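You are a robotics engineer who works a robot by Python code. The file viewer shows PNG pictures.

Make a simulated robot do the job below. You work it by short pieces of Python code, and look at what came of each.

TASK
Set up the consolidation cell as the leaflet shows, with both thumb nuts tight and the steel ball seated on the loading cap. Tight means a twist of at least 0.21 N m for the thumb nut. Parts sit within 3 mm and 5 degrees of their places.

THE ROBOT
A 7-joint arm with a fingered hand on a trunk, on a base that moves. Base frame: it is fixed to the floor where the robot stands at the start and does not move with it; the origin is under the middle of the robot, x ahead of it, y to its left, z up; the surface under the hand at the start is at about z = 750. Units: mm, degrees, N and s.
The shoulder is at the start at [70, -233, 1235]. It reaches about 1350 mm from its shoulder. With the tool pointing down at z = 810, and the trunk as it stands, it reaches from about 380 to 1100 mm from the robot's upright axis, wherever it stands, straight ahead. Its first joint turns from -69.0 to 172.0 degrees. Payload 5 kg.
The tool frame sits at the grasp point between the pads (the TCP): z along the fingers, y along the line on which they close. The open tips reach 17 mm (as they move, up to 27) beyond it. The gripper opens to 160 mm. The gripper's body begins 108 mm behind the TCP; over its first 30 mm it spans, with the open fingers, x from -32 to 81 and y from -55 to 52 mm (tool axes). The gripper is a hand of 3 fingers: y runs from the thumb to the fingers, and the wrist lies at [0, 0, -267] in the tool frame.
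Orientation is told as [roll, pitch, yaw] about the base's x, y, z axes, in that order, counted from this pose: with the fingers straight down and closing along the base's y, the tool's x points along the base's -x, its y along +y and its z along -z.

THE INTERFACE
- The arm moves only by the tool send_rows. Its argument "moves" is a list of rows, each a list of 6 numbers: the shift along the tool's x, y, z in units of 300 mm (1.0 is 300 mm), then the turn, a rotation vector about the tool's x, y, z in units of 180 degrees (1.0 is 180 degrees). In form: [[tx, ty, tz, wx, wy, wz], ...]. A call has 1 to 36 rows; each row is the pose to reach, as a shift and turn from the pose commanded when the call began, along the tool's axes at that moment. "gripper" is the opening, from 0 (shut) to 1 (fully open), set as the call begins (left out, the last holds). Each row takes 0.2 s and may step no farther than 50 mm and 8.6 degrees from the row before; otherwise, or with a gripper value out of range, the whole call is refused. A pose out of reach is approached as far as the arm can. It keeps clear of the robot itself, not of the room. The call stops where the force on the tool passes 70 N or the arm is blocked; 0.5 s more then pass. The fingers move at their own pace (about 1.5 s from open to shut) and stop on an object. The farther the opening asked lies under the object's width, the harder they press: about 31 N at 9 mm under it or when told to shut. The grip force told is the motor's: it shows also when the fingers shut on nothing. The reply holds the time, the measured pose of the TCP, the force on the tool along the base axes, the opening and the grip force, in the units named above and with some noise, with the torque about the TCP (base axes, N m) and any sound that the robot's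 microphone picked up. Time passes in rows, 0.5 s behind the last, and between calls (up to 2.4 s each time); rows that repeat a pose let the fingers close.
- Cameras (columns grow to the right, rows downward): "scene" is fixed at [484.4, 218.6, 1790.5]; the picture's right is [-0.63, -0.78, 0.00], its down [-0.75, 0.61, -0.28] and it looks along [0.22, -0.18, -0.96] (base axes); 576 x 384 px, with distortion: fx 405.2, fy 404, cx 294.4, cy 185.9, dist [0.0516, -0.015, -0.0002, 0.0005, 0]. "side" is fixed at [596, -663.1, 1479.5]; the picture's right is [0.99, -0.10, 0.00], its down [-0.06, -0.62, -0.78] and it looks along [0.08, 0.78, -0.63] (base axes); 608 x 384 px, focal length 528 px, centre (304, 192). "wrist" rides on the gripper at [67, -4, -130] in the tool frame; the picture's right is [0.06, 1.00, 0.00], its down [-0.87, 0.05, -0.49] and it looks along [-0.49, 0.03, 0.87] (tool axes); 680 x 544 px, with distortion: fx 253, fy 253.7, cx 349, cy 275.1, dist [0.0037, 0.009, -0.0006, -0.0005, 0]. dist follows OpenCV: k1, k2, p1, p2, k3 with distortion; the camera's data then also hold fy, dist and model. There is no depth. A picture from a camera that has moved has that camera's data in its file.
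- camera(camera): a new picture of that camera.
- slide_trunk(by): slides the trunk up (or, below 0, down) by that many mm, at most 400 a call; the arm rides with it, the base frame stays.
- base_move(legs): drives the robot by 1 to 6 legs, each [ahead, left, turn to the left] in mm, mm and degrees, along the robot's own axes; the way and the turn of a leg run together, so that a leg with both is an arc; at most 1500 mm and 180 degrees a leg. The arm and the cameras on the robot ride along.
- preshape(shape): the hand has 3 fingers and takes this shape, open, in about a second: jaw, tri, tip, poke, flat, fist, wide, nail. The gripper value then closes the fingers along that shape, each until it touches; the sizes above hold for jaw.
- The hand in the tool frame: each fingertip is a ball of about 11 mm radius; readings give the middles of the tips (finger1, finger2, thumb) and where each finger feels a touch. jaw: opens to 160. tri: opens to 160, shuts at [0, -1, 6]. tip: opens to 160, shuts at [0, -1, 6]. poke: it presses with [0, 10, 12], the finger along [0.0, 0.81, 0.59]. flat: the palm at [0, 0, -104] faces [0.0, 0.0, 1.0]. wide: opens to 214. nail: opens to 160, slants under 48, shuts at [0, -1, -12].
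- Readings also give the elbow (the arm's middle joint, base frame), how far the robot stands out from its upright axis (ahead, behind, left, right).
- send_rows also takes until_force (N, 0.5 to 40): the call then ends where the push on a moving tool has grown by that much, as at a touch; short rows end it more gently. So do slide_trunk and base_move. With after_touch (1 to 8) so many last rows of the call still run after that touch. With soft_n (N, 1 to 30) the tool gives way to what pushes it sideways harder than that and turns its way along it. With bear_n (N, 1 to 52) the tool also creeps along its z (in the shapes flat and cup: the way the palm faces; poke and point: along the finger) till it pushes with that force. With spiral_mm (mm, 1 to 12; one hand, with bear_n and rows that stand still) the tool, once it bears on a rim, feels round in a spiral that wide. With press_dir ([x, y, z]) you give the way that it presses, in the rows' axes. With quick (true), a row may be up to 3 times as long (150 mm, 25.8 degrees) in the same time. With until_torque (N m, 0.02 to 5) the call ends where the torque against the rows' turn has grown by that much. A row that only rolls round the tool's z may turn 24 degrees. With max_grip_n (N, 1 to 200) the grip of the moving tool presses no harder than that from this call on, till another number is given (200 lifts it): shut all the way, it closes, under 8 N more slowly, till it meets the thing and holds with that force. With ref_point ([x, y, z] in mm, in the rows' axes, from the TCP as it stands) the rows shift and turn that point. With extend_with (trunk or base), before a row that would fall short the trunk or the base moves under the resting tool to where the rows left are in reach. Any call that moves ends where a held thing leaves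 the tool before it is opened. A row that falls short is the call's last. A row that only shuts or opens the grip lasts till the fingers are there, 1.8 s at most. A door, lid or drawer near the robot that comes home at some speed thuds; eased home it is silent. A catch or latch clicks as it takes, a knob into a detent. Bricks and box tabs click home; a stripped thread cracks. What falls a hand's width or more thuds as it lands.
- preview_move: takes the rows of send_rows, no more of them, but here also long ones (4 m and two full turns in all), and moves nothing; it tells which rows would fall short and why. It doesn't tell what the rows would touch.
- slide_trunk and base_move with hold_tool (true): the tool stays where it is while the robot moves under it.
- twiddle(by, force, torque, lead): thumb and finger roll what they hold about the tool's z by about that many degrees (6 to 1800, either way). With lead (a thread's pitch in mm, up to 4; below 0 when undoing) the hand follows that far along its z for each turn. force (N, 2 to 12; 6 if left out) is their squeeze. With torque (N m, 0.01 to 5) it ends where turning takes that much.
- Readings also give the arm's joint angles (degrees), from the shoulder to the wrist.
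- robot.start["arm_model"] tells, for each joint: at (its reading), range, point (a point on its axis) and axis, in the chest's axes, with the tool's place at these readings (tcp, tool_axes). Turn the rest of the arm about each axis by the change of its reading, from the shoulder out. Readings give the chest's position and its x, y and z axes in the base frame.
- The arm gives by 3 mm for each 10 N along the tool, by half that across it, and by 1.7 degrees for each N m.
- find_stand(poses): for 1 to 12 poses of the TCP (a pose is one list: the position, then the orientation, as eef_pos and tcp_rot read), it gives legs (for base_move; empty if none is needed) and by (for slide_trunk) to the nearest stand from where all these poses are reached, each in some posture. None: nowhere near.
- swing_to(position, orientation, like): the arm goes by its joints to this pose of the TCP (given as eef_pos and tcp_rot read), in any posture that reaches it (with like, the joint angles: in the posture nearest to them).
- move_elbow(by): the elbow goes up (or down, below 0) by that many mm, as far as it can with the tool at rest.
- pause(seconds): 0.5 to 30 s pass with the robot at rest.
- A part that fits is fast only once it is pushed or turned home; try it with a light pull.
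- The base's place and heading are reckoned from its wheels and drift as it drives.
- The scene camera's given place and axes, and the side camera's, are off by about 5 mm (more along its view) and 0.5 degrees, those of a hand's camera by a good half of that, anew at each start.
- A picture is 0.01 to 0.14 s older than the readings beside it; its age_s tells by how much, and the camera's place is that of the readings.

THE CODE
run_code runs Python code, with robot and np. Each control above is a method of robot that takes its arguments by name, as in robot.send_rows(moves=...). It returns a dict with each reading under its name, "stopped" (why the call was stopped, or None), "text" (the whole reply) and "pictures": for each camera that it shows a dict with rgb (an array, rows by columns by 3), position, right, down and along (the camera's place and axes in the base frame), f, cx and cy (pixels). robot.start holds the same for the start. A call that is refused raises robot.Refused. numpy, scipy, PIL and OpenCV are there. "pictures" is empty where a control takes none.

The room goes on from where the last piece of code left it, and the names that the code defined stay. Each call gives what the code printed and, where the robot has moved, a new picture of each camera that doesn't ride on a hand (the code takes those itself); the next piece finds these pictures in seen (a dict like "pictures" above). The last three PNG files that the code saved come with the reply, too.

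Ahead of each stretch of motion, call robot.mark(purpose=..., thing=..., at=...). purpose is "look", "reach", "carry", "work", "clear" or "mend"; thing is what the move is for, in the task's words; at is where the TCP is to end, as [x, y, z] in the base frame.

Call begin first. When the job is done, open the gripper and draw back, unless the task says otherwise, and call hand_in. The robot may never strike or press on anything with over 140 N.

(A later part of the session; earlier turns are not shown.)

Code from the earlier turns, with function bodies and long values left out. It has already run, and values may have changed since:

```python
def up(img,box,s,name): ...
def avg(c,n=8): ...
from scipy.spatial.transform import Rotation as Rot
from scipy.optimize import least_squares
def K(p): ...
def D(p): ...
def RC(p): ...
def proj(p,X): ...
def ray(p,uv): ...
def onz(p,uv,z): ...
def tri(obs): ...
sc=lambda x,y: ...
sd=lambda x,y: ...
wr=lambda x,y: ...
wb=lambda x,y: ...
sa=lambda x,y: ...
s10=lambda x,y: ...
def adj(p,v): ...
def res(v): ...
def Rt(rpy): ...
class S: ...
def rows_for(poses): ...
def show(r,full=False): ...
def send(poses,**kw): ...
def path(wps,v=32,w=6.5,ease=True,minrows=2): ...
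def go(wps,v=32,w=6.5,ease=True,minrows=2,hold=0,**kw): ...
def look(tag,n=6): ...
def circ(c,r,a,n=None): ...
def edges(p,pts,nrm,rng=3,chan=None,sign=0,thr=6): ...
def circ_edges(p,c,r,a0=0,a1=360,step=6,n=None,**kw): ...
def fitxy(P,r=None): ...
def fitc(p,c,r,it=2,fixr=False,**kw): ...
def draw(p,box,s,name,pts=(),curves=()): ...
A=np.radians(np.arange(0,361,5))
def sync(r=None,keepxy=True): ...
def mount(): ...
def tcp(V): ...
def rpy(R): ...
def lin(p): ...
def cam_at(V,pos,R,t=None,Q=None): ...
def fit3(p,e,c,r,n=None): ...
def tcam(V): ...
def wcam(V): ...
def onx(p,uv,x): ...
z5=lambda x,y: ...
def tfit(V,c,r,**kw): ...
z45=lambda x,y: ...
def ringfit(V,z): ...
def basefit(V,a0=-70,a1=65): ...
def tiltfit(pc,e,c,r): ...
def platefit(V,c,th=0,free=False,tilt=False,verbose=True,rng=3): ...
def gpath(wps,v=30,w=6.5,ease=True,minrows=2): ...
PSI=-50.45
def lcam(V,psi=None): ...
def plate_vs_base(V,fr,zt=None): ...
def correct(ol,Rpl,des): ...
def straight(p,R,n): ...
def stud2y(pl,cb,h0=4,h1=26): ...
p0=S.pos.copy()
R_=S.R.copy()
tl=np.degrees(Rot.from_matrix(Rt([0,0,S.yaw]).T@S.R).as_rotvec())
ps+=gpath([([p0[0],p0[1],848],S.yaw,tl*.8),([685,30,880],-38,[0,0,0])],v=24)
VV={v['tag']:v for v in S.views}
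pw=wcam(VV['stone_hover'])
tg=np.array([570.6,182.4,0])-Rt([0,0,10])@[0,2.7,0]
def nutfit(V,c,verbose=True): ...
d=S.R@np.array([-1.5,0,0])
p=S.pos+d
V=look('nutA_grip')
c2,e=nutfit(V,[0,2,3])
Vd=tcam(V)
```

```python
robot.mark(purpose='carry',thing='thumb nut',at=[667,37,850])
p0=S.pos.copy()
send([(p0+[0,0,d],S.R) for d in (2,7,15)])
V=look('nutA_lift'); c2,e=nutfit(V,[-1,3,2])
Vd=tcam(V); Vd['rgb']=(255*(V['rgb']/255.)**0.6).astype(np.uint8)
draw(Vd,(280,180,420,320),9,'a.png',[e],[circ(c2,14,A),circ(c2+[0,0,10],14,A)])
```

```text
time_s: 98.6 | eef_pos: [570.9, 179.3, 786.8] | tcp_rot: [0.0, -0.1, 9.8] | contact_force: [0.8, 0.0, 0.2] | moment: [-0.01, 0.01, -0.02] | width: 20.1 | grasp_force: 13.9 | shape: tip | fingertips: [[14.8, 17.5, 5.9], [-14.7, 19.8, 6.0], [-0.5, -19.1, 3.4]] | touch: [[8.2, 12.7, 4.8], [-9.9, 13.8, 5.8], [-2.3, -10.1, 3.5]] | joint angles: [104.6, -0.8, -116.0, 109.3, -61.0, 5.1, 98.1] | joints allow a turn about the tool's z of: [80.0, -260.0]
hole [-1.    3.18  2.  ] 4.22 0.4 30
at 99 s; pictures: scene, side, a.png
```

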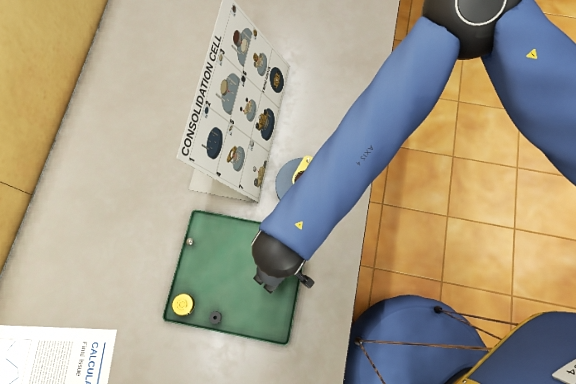

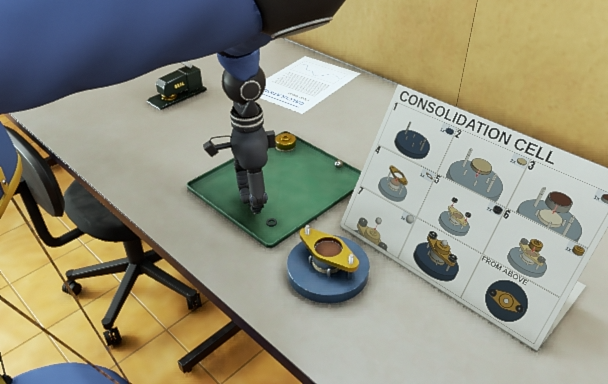

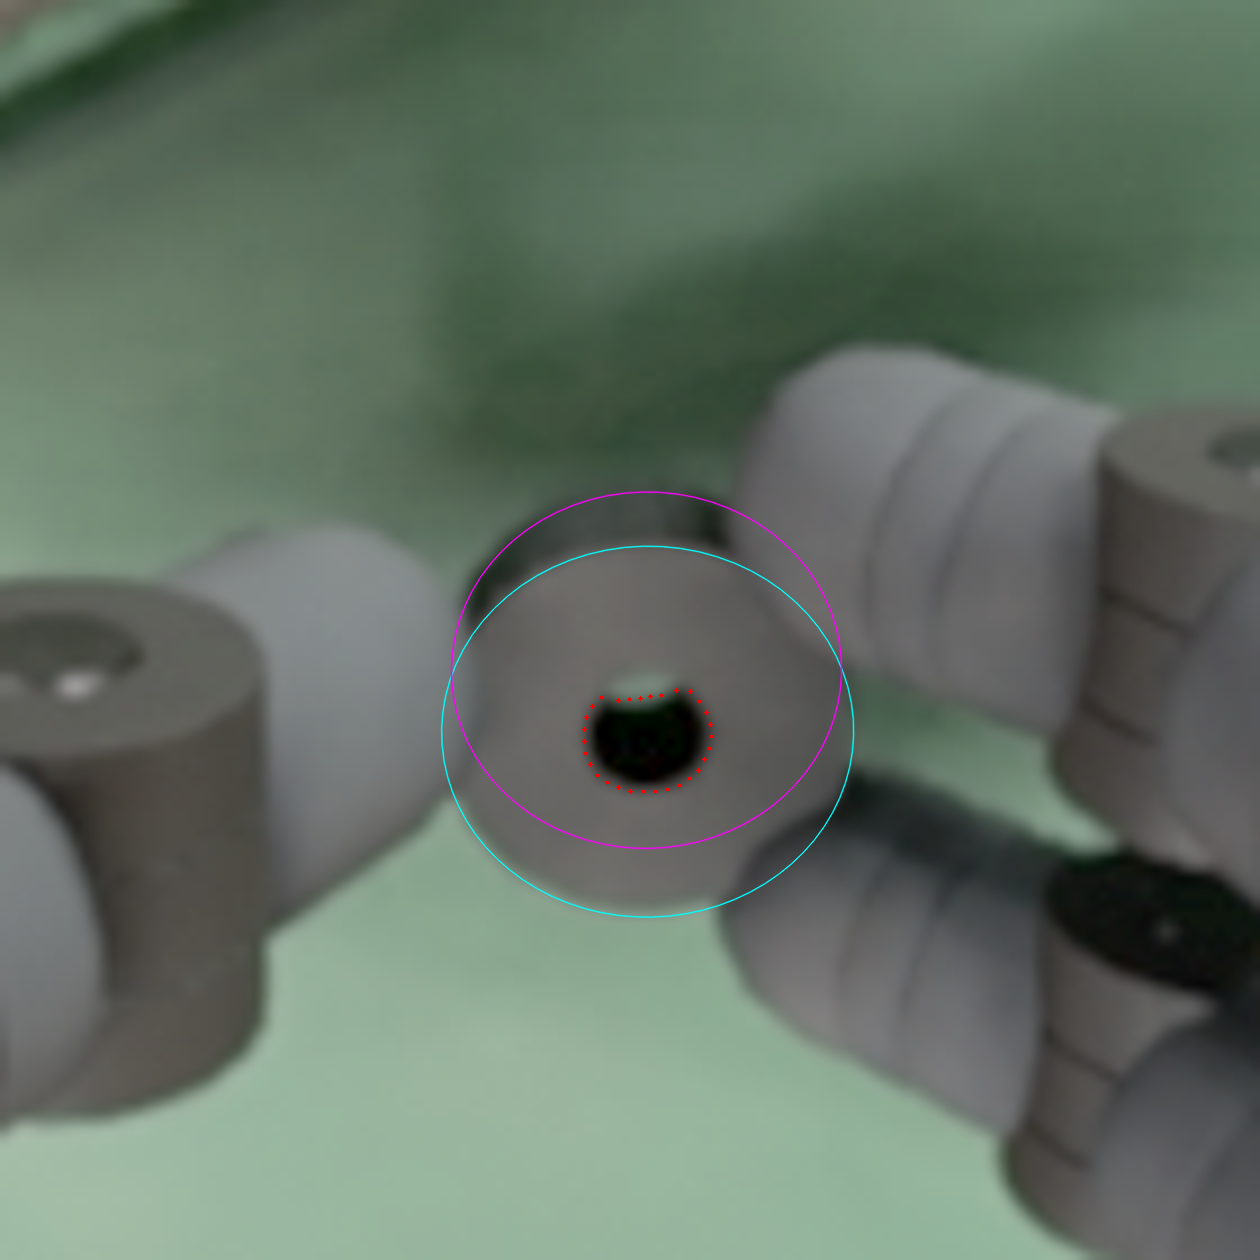

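```python
ST1=np.array([666.5,39.7,834]); ST2=np.array([732.7,-40.5,834])
tg=ST1-Rt([0,0,39.5])@[-0.8,3.2,0]
go([[590,155,850,17],[tg[0],tg[1],896,39.5]],v=26)
V=look('nutA_over')
Vd=tcam(V); Vd['rgb']=(255*(V['rgb']/255.)**0.7).astype(np.uint8)
draw(Vd,(200,130,450,330),5.5,'a.png')
```

```text
time_s: 101.2 | eef_pos: [666.9, 35.2, 896.9] | tcp_rot: [-0.1, 0.1, 39.2] | contact_force: [0.8, 0.3, -0.5] | moment: [0.0, -0.03, 0.01] | width: 19.9 | grasp_force: 15.1 | shape: tip | fingertips: [[14.9, 18.0, 4.9], [-14.7, 19.8, 6.0], [-0.5, -19.1, 3.4]] | touch: [[8.4, 12.5, 5.1], [-10.0, 14.2, 5.8], [-1.4, -10.7, 4.3]] | joint angles: [115.8, 13.8, -119.7, 111.3, -60.1, 15.0, 55.7] | joints allow a turn about the tool's z of: [120.0, -230.0]
at 101 s; pictures: scene, side, a.png
```

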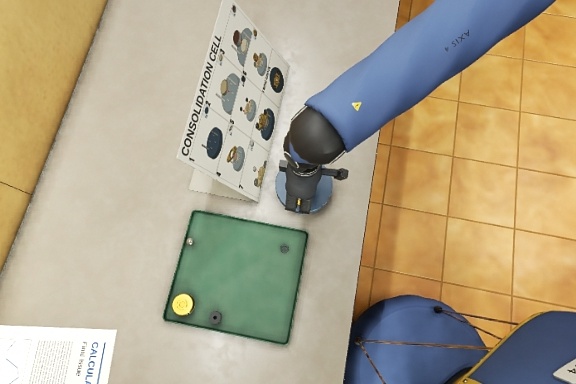

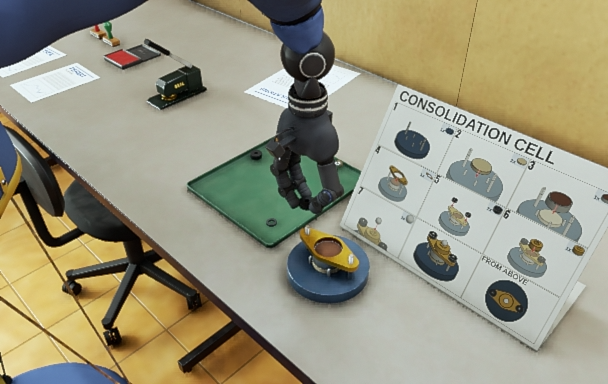

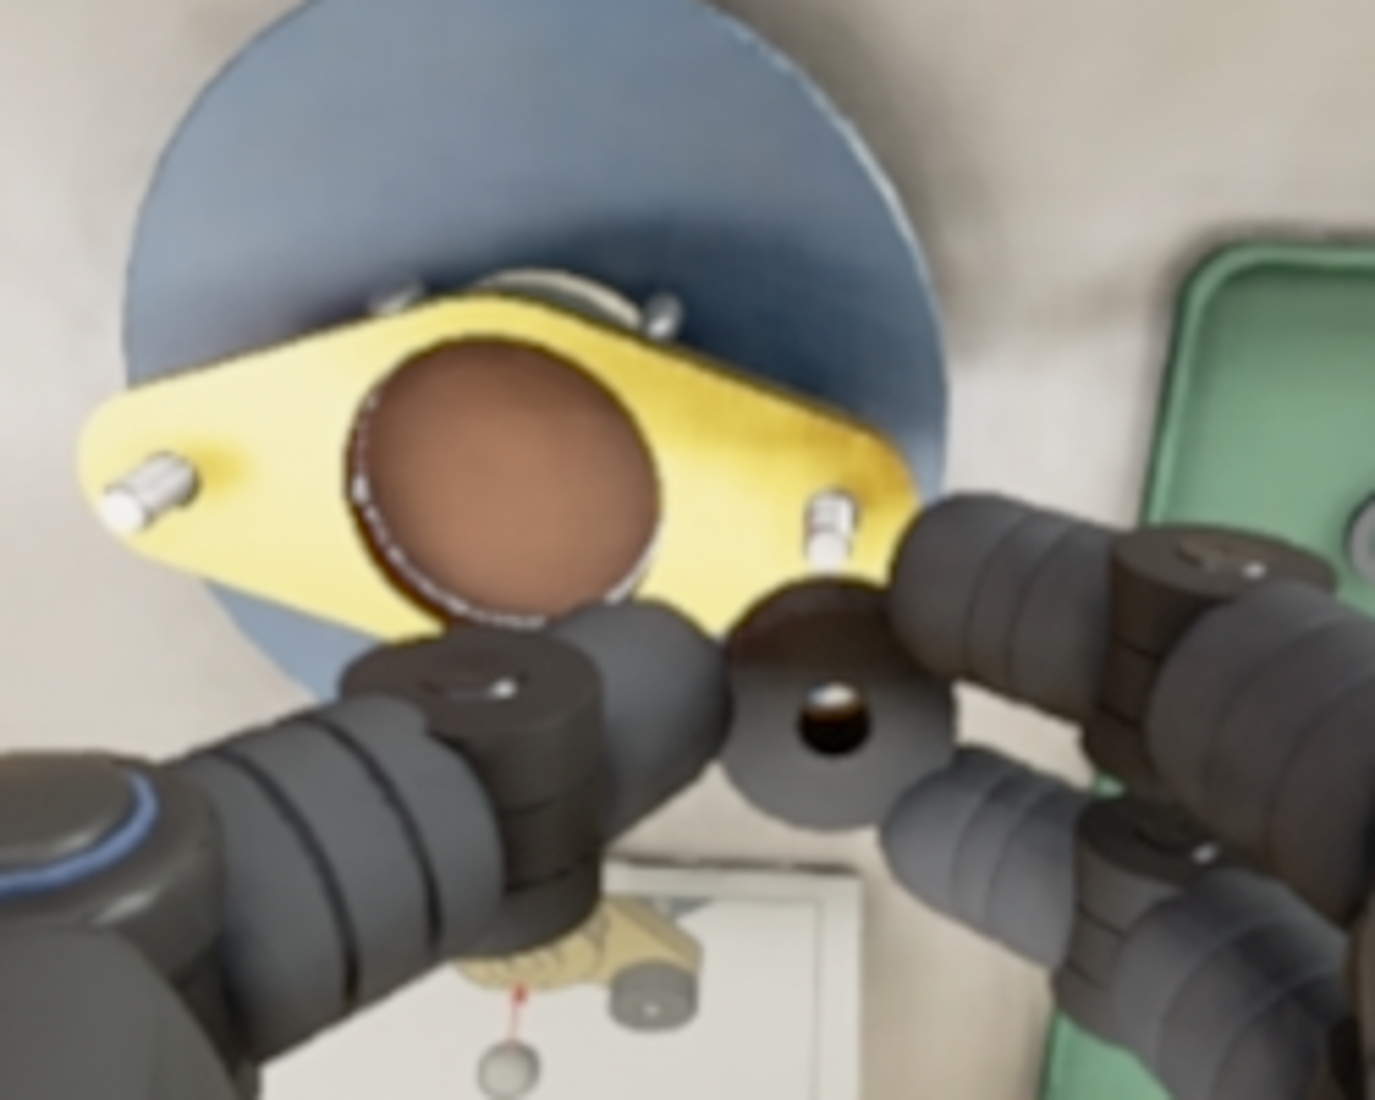

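```python
PSI0=PSI
pl,Rl,L=lcam(V,39.5)
cb,rb,sd_,eb=fitc(pl,[-1,-48,80],25.5,it=3,rng=5,step=3,thr=4,a0=-130,a1=130,chan=[0,1,0],sign=1)
cH,s3=fit3(pl,eb,cb,25.5); print('big hole',cb.round(2),rb,cH.round(2),s3)
z55=lambda x,y:(200+x/5.5-.5,130+y/5.5-.5)
cs=[];ee=[]
for uv in (z55(829,551),z55(123,512)):
    c=onz(pl,uv,cH[2]-17)[0]; c2,r2,sd_,e=fitc(pl,c,3.0,it=3,rng=1.5,step=15,thr=3); print('stud',c.round(2),c2.round(2),round(r2,2),round(sd_,2),len(e)); cs.append(c2); ee.append(e)
print(np.linalg.norm(cs[0]-cs[1]),(cs[0]+cs[1])/2)
# nut: far top edge + near bottom edge + hole
def nutpose(V,pl,c,t=10.5):
    c=np.array(c,float)
    for it in range(3):
        e1=np.r_[circ_edges(pl,c,14,a0=140,a1=250,step=5,rng=3,thr=5),circ_edges(pl,c,14,a0=78,a1=104,step=5,rng=3,thr=5)]
        e2=circ_edges(pl,c+[0,0,t],14,a0=-65,a1=20,step=5,rng=3,thr=5)
        e3=circ_edges(pl,c,4.35,a0=70,a1=290,step=12,rng=2,thr=0.2,chan=[1,1,1],sign=1)
        def f(w):
            return np.r_[np.linalg.norm(onz(pl,e1,w[2])[:,:2]-w[:2],axis=1)-w[3],np.linalg.norm(onz(pl,e2,w[2]+w[4])[:,:2]-w[:2],axis=1)-w[3],np.linalg.norm(onz(pl,e3,w[2])[:,:2]-w[:2],axis=1)-w[5],(w[2]-c0z)*3]
        c0z=c[2]
        s=least_squares(f,[*c,14,t,4.35],loss='soft_l1',f_scale=.15); c=s.x[:3]; t=s.x[4]
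    return s.x,np.std(s.fun),(e1,e2,e3)
for z in (1,2,3,4):
    w,s_,En=nutpose(V,pl,[-0.8,3.2,z]); print(w.round(2),round(s_,2))
Vd=dict(pl); Vd['rgb']=(255*(V['rgb']/255.)**0.7).astype(np.uint8)
draw(Vd,(310,200,400,290),13,'a.png',[*En,ee[0]],[circ(cs[0],4,A),circ(cs[0]+[0,0,17],4,A)])
```

```text
big hole [ -2.22 -49.22  80.  ] 25.551359636351187 [ -2.06 -49.1   79.48] 0.22961861003093756
stud [-1.77  2.65 62.48] [-2.33  2.39 62.48] 2.78 0.41 24
stud [  -1.94 -101.38   62.48] [  -2.15 -101.85   62.48] 2.9 0.21 24
104.23951164978415 [ -2.24421153 -49.72620869  62.47787041]
[-0.23  2.95  1.   14.02 10.14  4.41] 0.11
[-0.72  2.99  2.   14.12 10.21  4.45] 0.11
[-1.21  3.02  3.   14.22 10.29  4.48] 0.11
[-1.7   3.07  4.   14.34 10.33  4.52] 0.1
at 101 s; pictures: a.png
```

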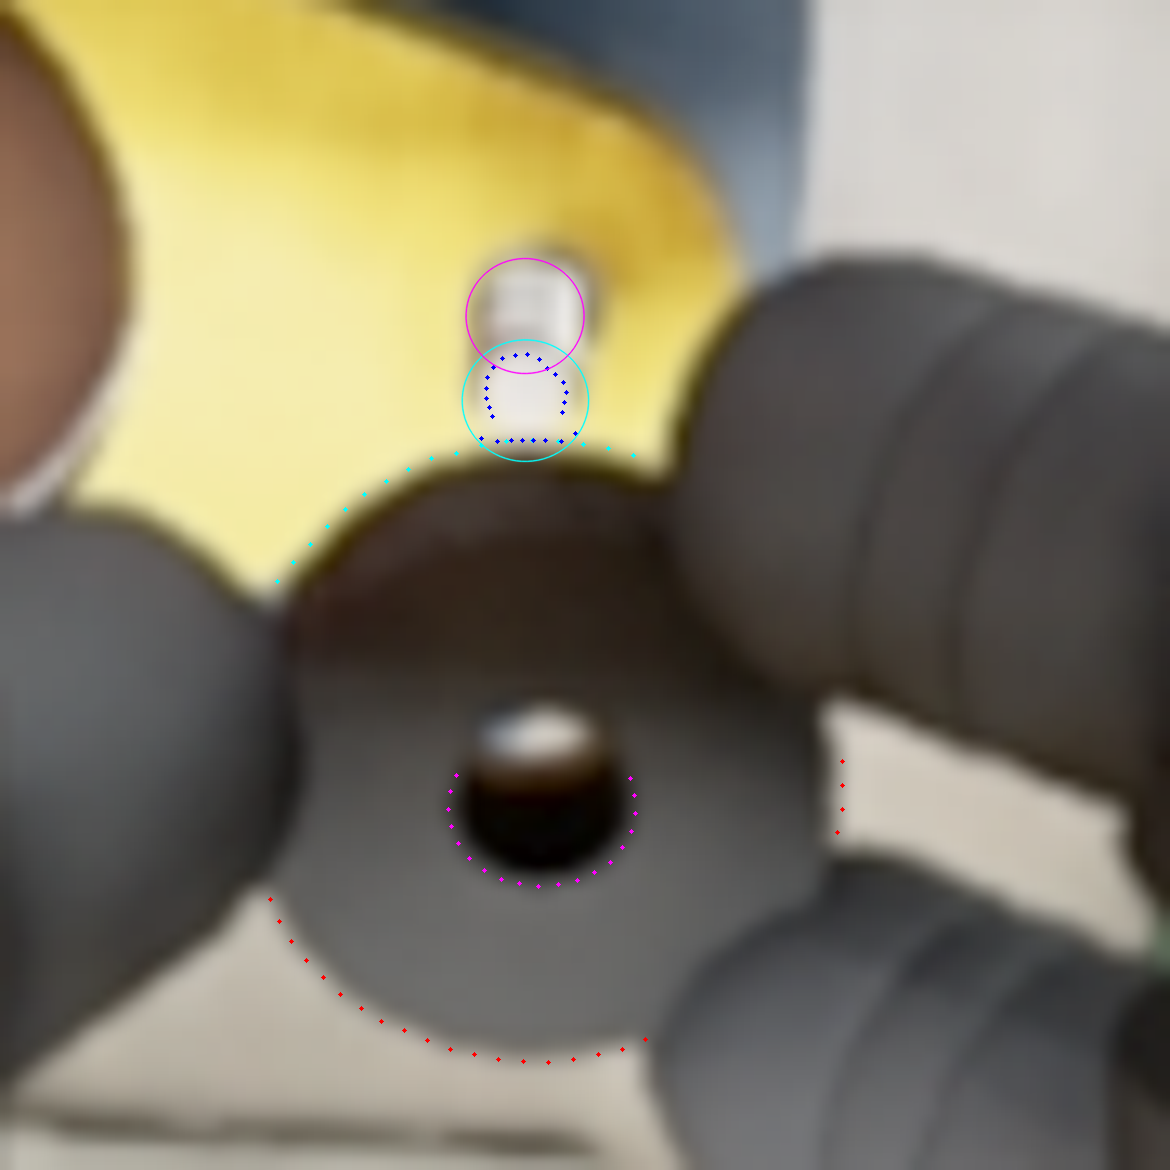

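```python
rel1=np.array([-2.0,2.55,62.5])-cH
p=S.pos+L@np.array([-1.0,-0.45,41.0])
go([[*p,39.5]],v=12)
V=look('nutA_near')
def holefit(V,psi,c,a0=-130,a1=130):
    pl,Rl,L=lcam(V,psi)
    cb,rb,sd_,eb=fitc(pl,c,25.5,it=3,rng=5,step=3,thr=4,a0=a0,a1=a1,chan=[0,1,0],sign=1)
    cH,s3=fit3(pl,eb,cb,25.5); print('big hole',cb.round(2),round(rb,2),cH.round(2),round(s3,2),len(eb)); return pl,cb,cH,eb
pl,cb,cH2,eb=holefit(V,39.5,[-1,-48.6,38.5],-60,60)
print('stud pred',(cb+rel1).round(2),(cH2+rel1).round(2))
w,s_,En=nutpose(V,pl,[-1,3.0,2.5]); print(w.round(2),s_)
Vd=dict(pl); Vd['rgb']=(255*(V['rgb']/255.)**0.7).astype(np.uint8)
draw(Vd,(170,130,450,330),5,'a.png',[*En,eb],[circ(cb+rel1,4,A),circ(cb+rel1+[0,0,17],14.5,A)])
```

```text
time_s: 102.6 | eef_pos: [668.5, 37.7, 854.1] | tcp_rot: [0.0, 0.0, 39.5] | contact_force: [0.1, -0.1, 0.1] | moment: [-0.02, 0.02, -0.01] | width: 19.9 | grasp_force: 14.5 | shape: tip | fingertips: [[14.9, 18.0, 4.9], [-14.7, 19.8, 6.0], [-0.5, -19.1, 3.4]] | touch: [[9.4, 12.8, 4.5], [-10.5, 14.8, 6.2], [-2.6, -10.2, 4.4]] | joint angles: [113.0, 13.1, -121.4, 110.6, -58.5, 12.0, 55.1] | joints allow a turn about the tool's z of: [120.0, -230.0]
big hole [ -0.98 -48.73  38.5 ] 25.79 [ -0.21 -48.21  36.53] 0.05 40
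stud pred [-0.92  2.92 21.52] [-0.15  3.44 19.55]
[-1.04  3.04  2.5  14.17 10.66  4.38] 0.1312940497570449
at 103 s; pictures: scene, side, a.png
```

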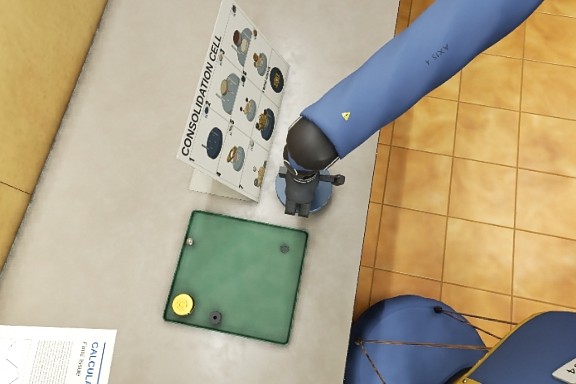

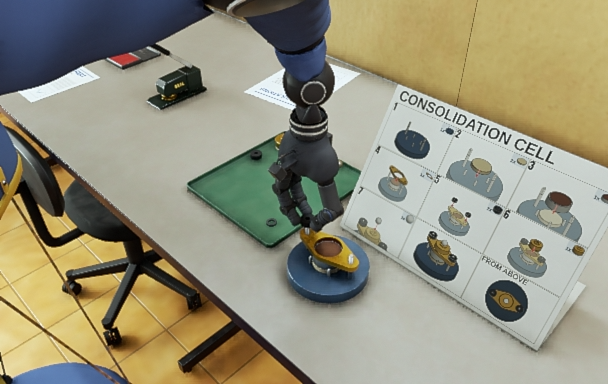

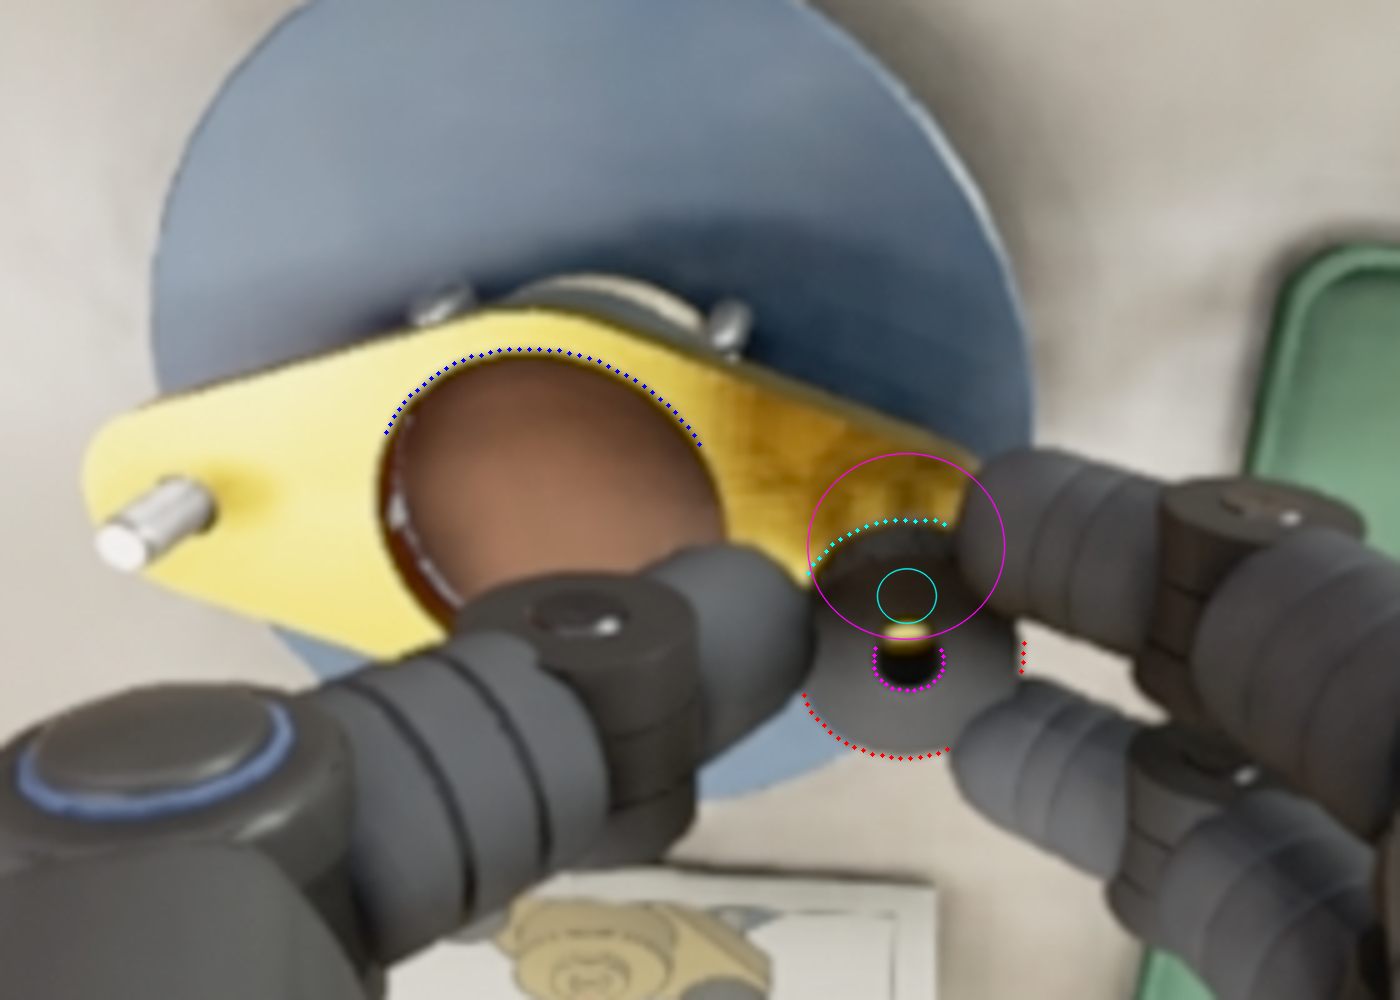

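```python
p=S.pos+L@np.array([0.2,0,0]); z0=S.pos[2]
ps=[(np.array([p[0],p[1],z0-d]),S.R) for d in np.arange(1.5,21.1,1.5)]
send(ps,until_force=3.0)
V=look('nutA_touch')
pl,cb,cH2,eb=holefit(V,39.5,[-1,-48.6,V['eef'][2]-816.5],-100,60)
w,s_,En=nutpose(V,pl,[-1,3.0,2.5]); print(w.round(2),s_)
Vd=dict(pl); Vd['rgb']=(255*(V['rgb']/255.)**0.7).astype(np.uint8)
draw(Vd,(290,190,410,300),10,'a.png',[*En,eb],[circ(cb+rel1,3,A)])
sp=avg('side'); up(sp['rgb'],(270,180,370,280),10,'b.png')
```

```text
time_s: 105.7 | eef_pos: [668.4, 36.5, 838.8] | tcp_rot: [0.0, -0.1, 39.5] | contact_force: [-1.6, 0.7, 1.4] | moment: [0.05, 0.01, 0.03] | width: 20.1 | grasp_force: 15.3 | shape: tip | fingertips: [[15.6, 16.7, 4.9], [-14.7, 19.8, 6.0], [-0.3, -20.0, 4.9]] | touch: [[9.1, 12.5, 4.9], [-10.4, 12.7, 6.4], [-2.8, -10.9, 4.3]] | joint angles: [112.1, 12.8, -122.3, 110.3, -57.6, 11.0, 55.1] | joints allow a turn about the tool's z of: [120.0, -230.0] | stopped in row 13: the force on the tool changed by as much as was asked; the commanded pose now lies on the row's line, as far along as the tool got
big hole [ -1.27 -48.82  22.3 ] 25.61 [ -0.97 -48.61  21.61] 0.06 48
Traceback (most recent call last):
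  File "code51", line 21, in nutpose
    s=least_squares(f,[*c,14,t,4.35],loss='soft_l1',f_scale=.15); c=s.x[:3]; t=s.x[4]
  File "code51", line 19, in f
    return np.r_[np.linalg.norm(onz(pl,e1,w[2])[:,:2]-w[:2],axis=1)-w[3],np.linalg.norm(onz(pl,e2,w[2]+w[4])[:,:2]-w[:2],axis=1)-w[3],np.linalg.norm(onz(pl,e3,w[2])[:,:2]-w[:2],axis=1)-w[5],(w[2]-c0z)*3]
                                                                                        ~~~^^^^^^^^^^^^^^^^^
  File "code3", line 15, in onz
    d=ray(p,uv); t=(z-p['position'][2])/d[:,2]; return p['position']+d*t[:,None]
  File "code3", line 12, in ray
    n=cv2.undistortPoints(np.array(uv,float).reshape(-1,1,2),K(p),D(p)).reshape(-1,2)
      ~~~~~~~~~~~~~~~~~~~^^^^^^^^^^^^^^^^^^^^^^^^^^^^^^^^^^^^^^^^^^^^^^
cv2.error: OpenCV(4.12.0) /io/opencv/modules/calib3d/src/undistort.dispatch.cpp:347: error: (-215:Assertion failed) CV_IS_MAT(_src) && CV_IS_MAT(_dst) && (_src->rows == 1 || _src->cols == 1) && (_dst->rows == 1 || _dst->cols == 1) && _src->cols + _src->rows - 1 == _dst->rows + _dst->cols - 1 && (CV_MAT_TYPE(_src->type) == CV_32FC2 || CV_MAT_TYPE(_src->type) == CV_64FC2) && (CV_MAT_TYPE(_dst->type) == CV_32FC2 || CV_MAT_TYPE(_dst->type) == CV_64FC2) in function 'cvUndistortPointsInternal'
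at 106 s; pictures: scene, side
```

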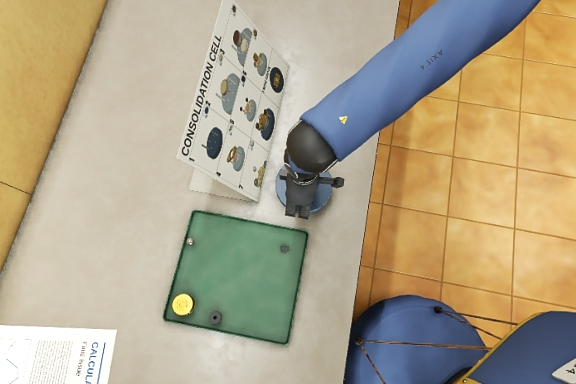

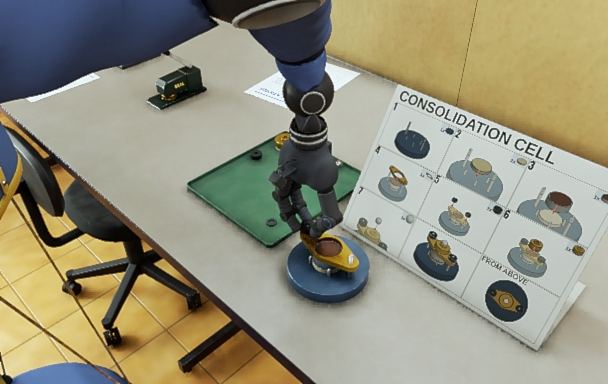

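```python
Vd=dict(pl); Vd['rgb']=(255*(V['rgb']/255.)**0.7).astype(np.uint8)
draw(Vd,(290,190,410,300),10,'a.png',[],[circ(cH2+rel1,3,A),circ([-1,3,2.5],14,A)])
sp=avg('side'); up((255*(sp['rgb']/255.)**0.7).astype(np.uint8),(280,200,350,270),14,'b.png')
print(cH2+rel1)
```

```text
[-0.90881123  3.03848278  4.62758588]
at 106 s; pictures: a.png, b.png
```

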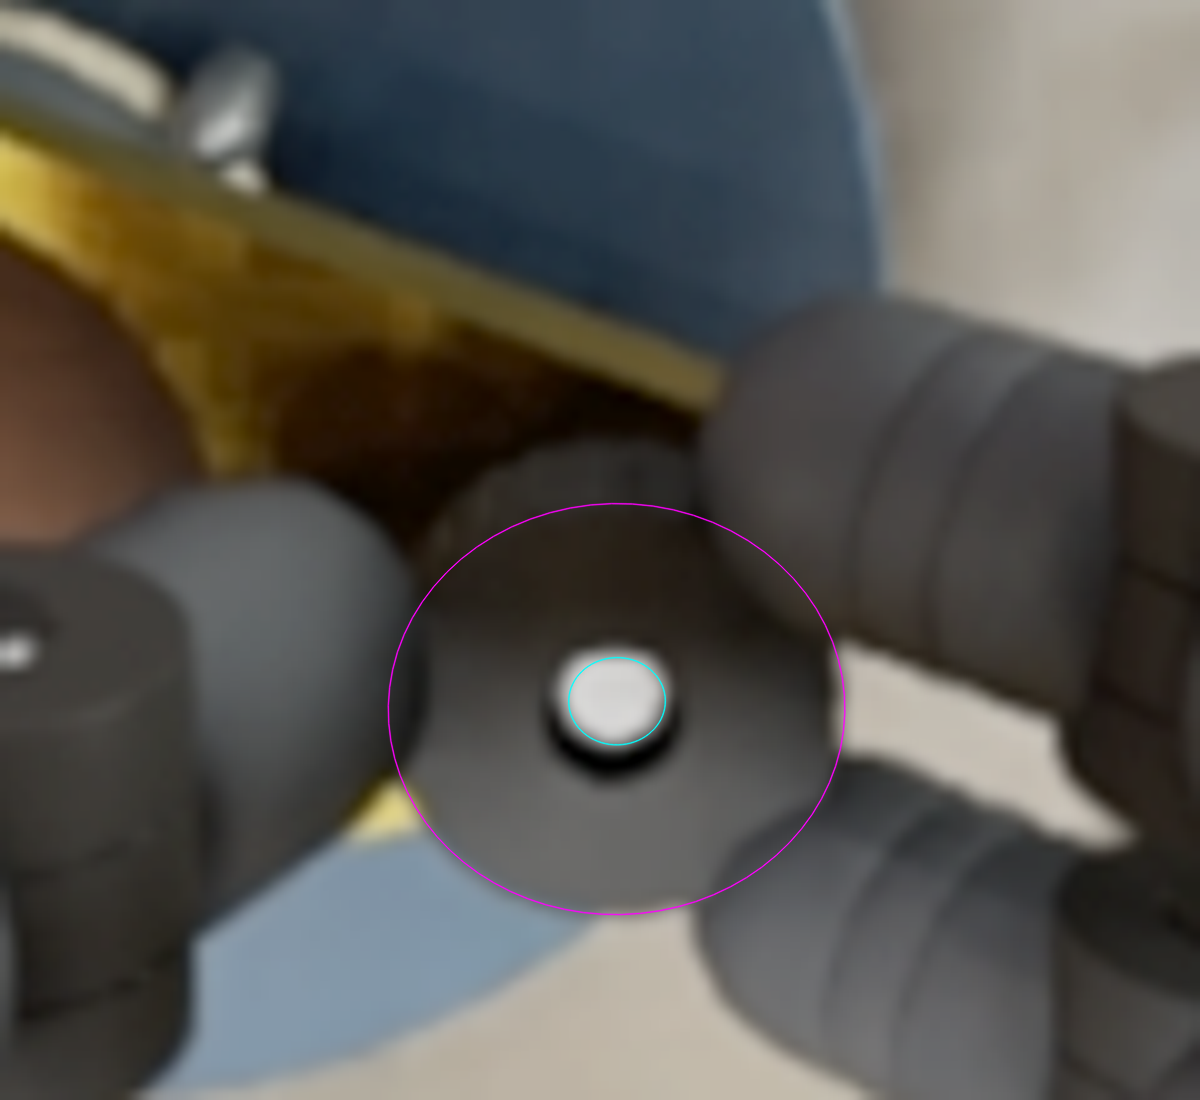

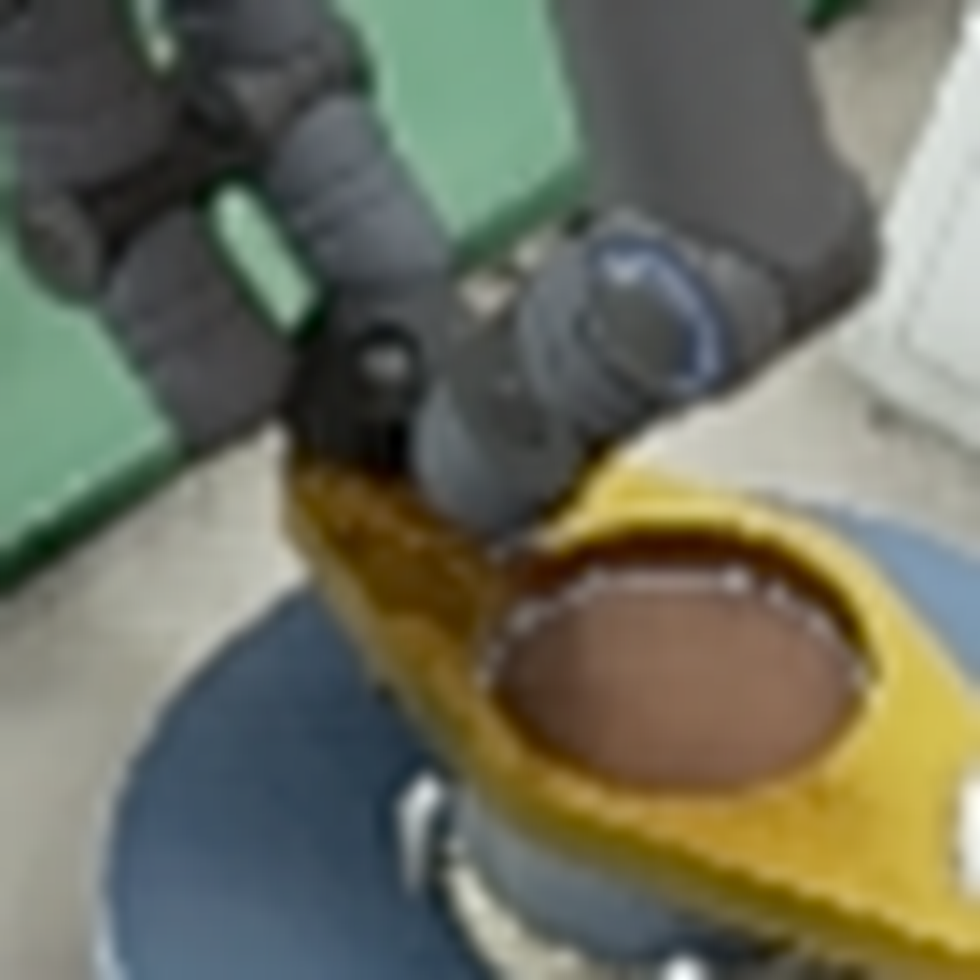

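```python
sync()
robot.mark(purpose='work',thing='thumb nut',at=[668,37,836])
r=robot.twiddle(by=720,lead=1.25,torque=0.1,force=7); show(r)
def nutlook(tag,psi=39.5):
    V=look(tag); pl,Rl,L=lcam(V,psi)
    Vd=dict(pl); Vd['rgb']=(255*(V['rgb']/255.)**0.7).astype(np.uint8)
    draw(Vd,(170,130,450,330),5,'a.png')
    sp=avg('side'); up((255*(sp['rgb']/255.)**0.7).astype(np.uint8),(280,200,380,300),10,'b.png')
    return V
V=nutlook('nutA_t1')
```

```text
time_s: 153.7 | eef_pos: [666.5, 39.5, 836.2] | tcp_rot: [0.4, -0.4, 39.5] | contact_force: [-0.2, 0.0, -0.3] | mean force: [-0.19, 0.24, 0.12] | moment: [0.0, 0.01, 0.0] | width: 29.1 | grasp_force: 0.1 | shape: tip | fingertips: [[15.1, 24.9, 5.6], [-15.2, 25.1, 5.7], [0.3, -25.6, 4.3]] | joint angles: [92.3, 19.0, -96.6, 107.8, -83.4, 0.0, 49.2] | fingers rolled: 720.0 | strokes: 6
at 154 s; pictures: scene, side, a.png, b.png
```

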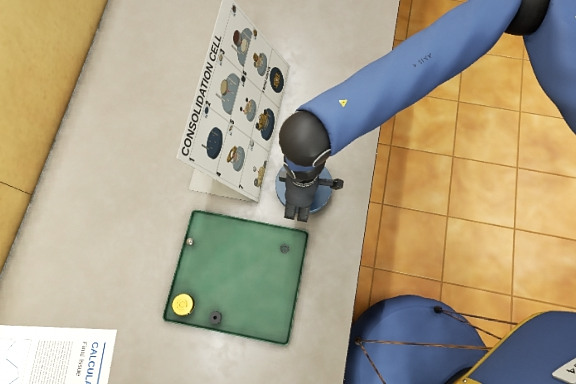

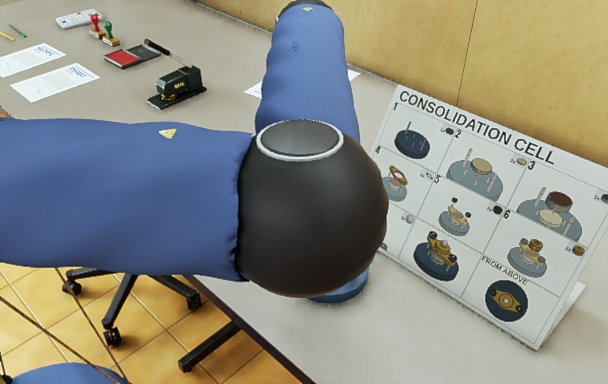

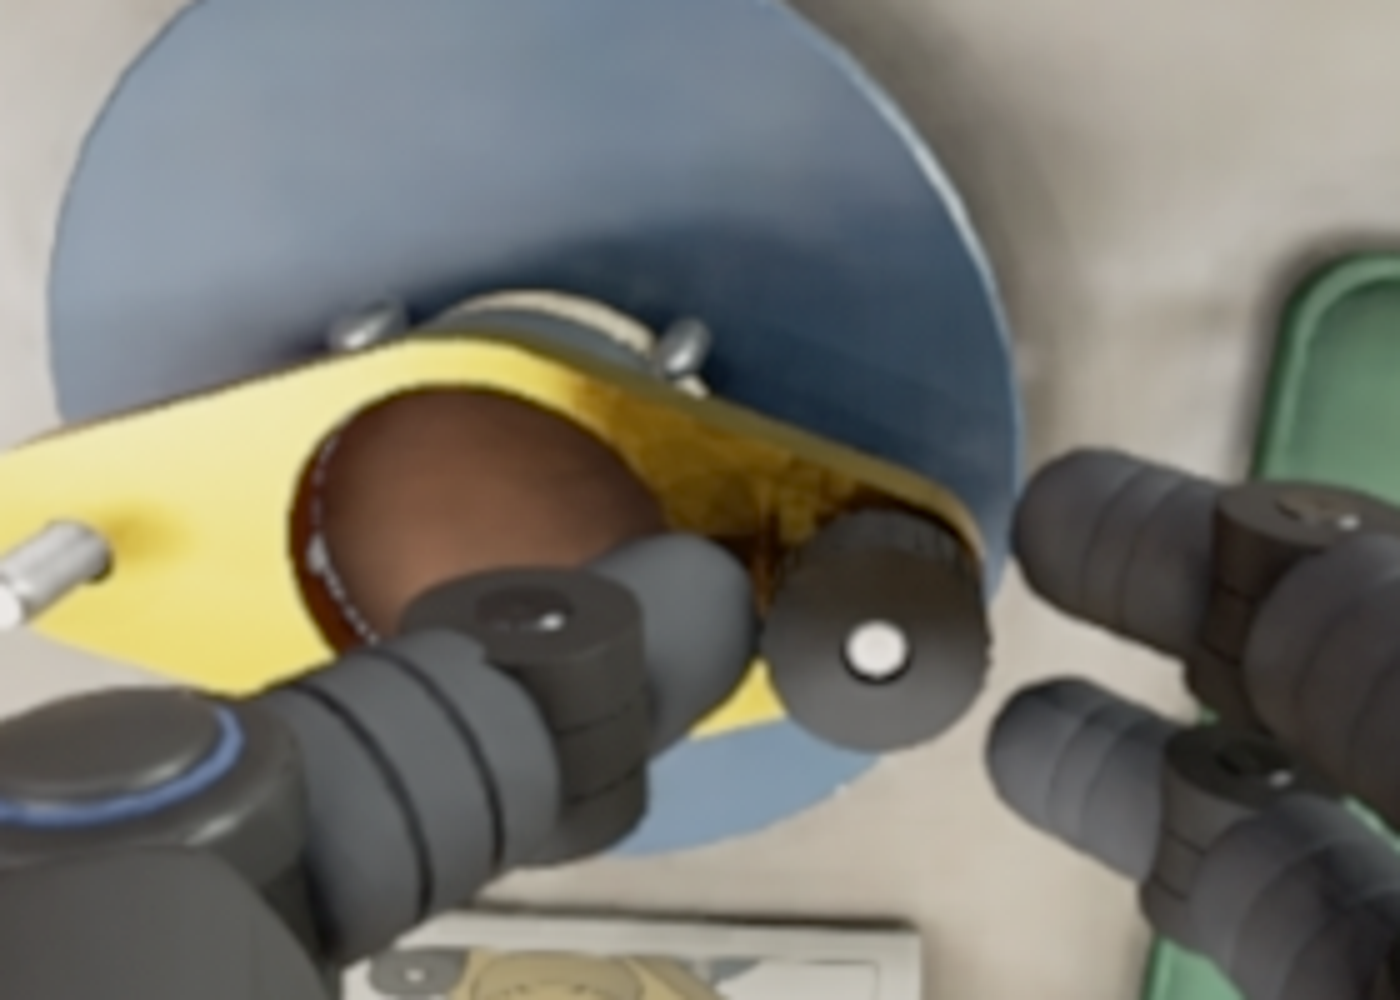

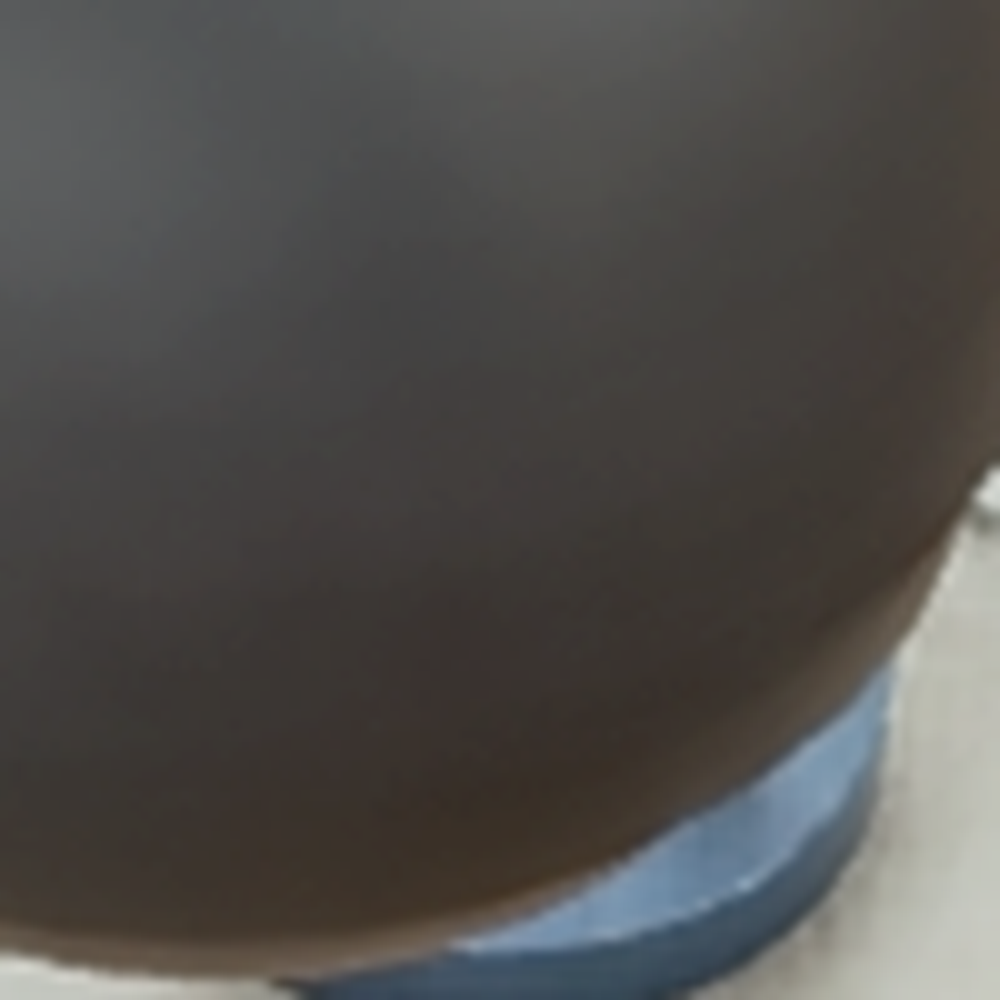

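```python
print(S.last['elbow'],S.last['chest position'])
S.pos=np.array(S.last['eef_pos'],float); S.yaw=39.5; S.R=Rt([0,0,39.5])
def nutgap(V,psi,c0,name='a.png'):
    pl,Rl,L=lcam(V,psi); plg=dict(pl); plg['rgb']=V['rgb'].astype(float)
    zs=V['eef'][2]-834
    cs,rs_,sd_,es=fitc(plg,[c0[0],c0[1],zs],3.1,it=3,rng=4,step=12,thr=8,chan=[1,1,1],sign=-1)
    e1=circ_edges(plg,cs,13.9,a0=100,a1=245,step=4,rng=3,thr=6)
    def f(w): return np.linalg.norm(onz(plg,e1,w[0])[:,:2]-cs[:2]-[0,w[1]],axis=1)-13.85
    s=least_squares(f,[zs,0],loss='soft_l1',f_scale=.15)
    print('stud',cs.round(2),round(rs_,2),'nut top below stud top by',round(s.x[0]-zs,2),'dy',s.x[1].round(2),np.std(s.fun).round(2),len(e1))
    Vd=dict(pl); Vd['rgb']=(255*(V['rgb']/255.)**0.7).astype(np.uint8)
    draw(Vd,(300,210,390,300),12,name,[es,e1],[circ([cs[0],cs[1],s.x[0]],13.85,A)])
    return cs,s.x[0]-zs
cs,g=nutgap(V,39.5,[0,-1])
```

```text
[612.0, -380.3, 1246.4] [5.9, -2.3, 1227.6]
stud [ 0.17 -0.88  2.2 ] 3.29 nut top below stud top by -1.51 dy -0.03 0.08 37
at 154 s; pictures: a.png
```

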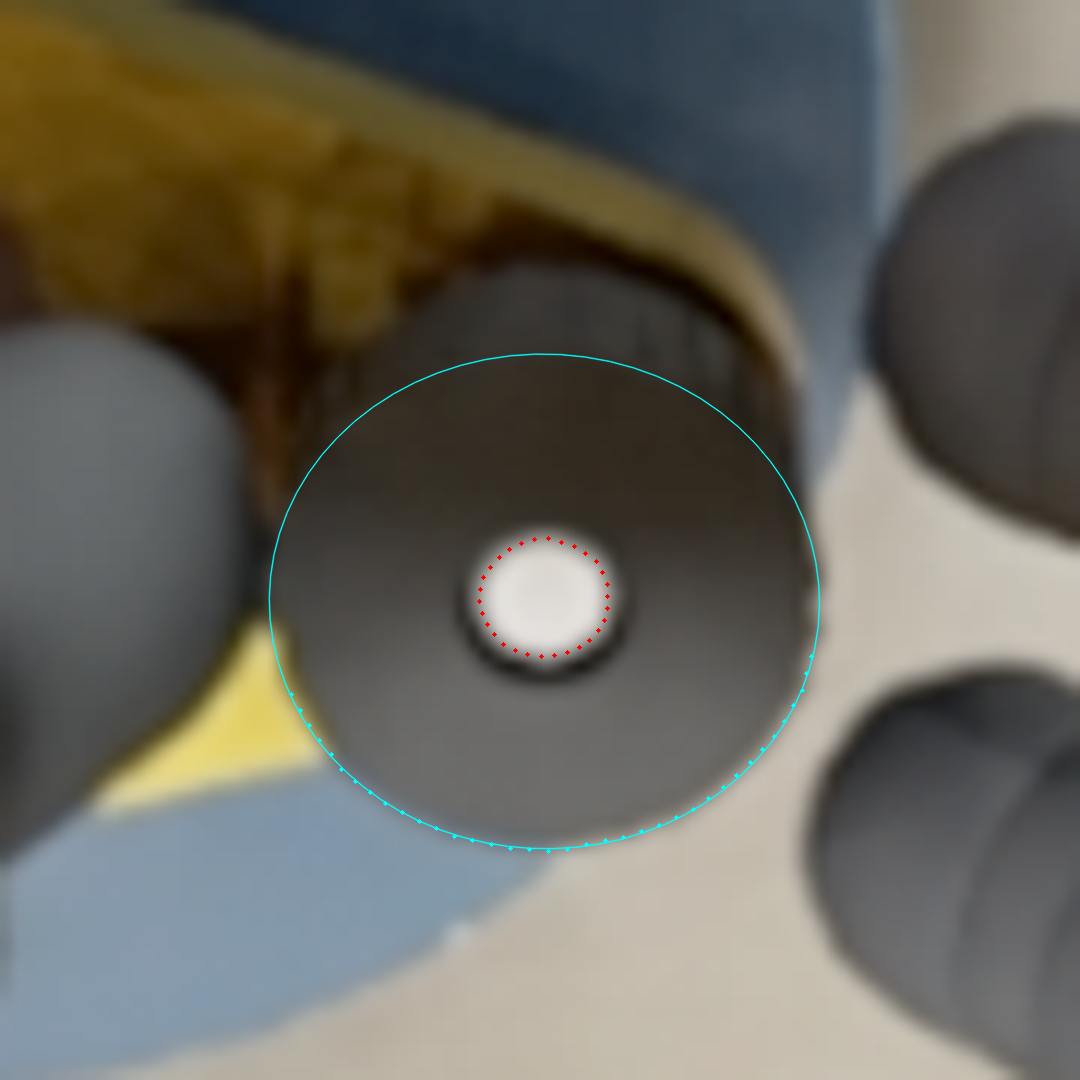

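```python
Vt=[v for v in S.views if v['tag']=='nutA_touch'][0]
nutgap(Vt,39.5,[-1,3])
Vg=[v for v in S.views if v['tag']=='nutA_grip'][0]
# nut height in the tray from its outer radius
pl=tcam(Vg); pl['rgb']=Vg['rgb'].astype(float)
for Vx,c in ((Vg,[-1,3.2,2.5]),([v for v in S.views if v['tag']=='nutA_hover'][0],[-1.4,1.7,31])):
    pl=tcam(Vx); pl['rgb']=Vx['rgb'].astype(float)
    c2,r2,sd_,e=fitc(pl,c,13.85,it=3,rng=2,step=4,thr=2,a0=90,a1=280); print(c2,r2,sd_,len(e))
pl,Rl,L=lcam(V,39.5); pl['rgb']=V['rgb'].astype(float)
print(fitc(pl,[0.17,-0.88,0.7],13.85,it=3,rng=2,step=4,thr=4,a0=70,a1=250)[:3])
```

```text
stud [-0.75  2.81  4.8 ] 3.14 nut top below stud top by -3.2 dy -0.19 0.74 36
[-1.86398284  3.59097201  2.5       ] 13.570272655848706 0.46498980057627526 43
[-1.06677261  1.48427616 31.        ] 14.167536144181572 0.19524789924119235 48
(array([ 0.25029911, -0.88579971,  0.7       ]), np.float64(13.91146541111969), np.float64(0.09383715839755215))
at 154 s; pictures: a.png
```

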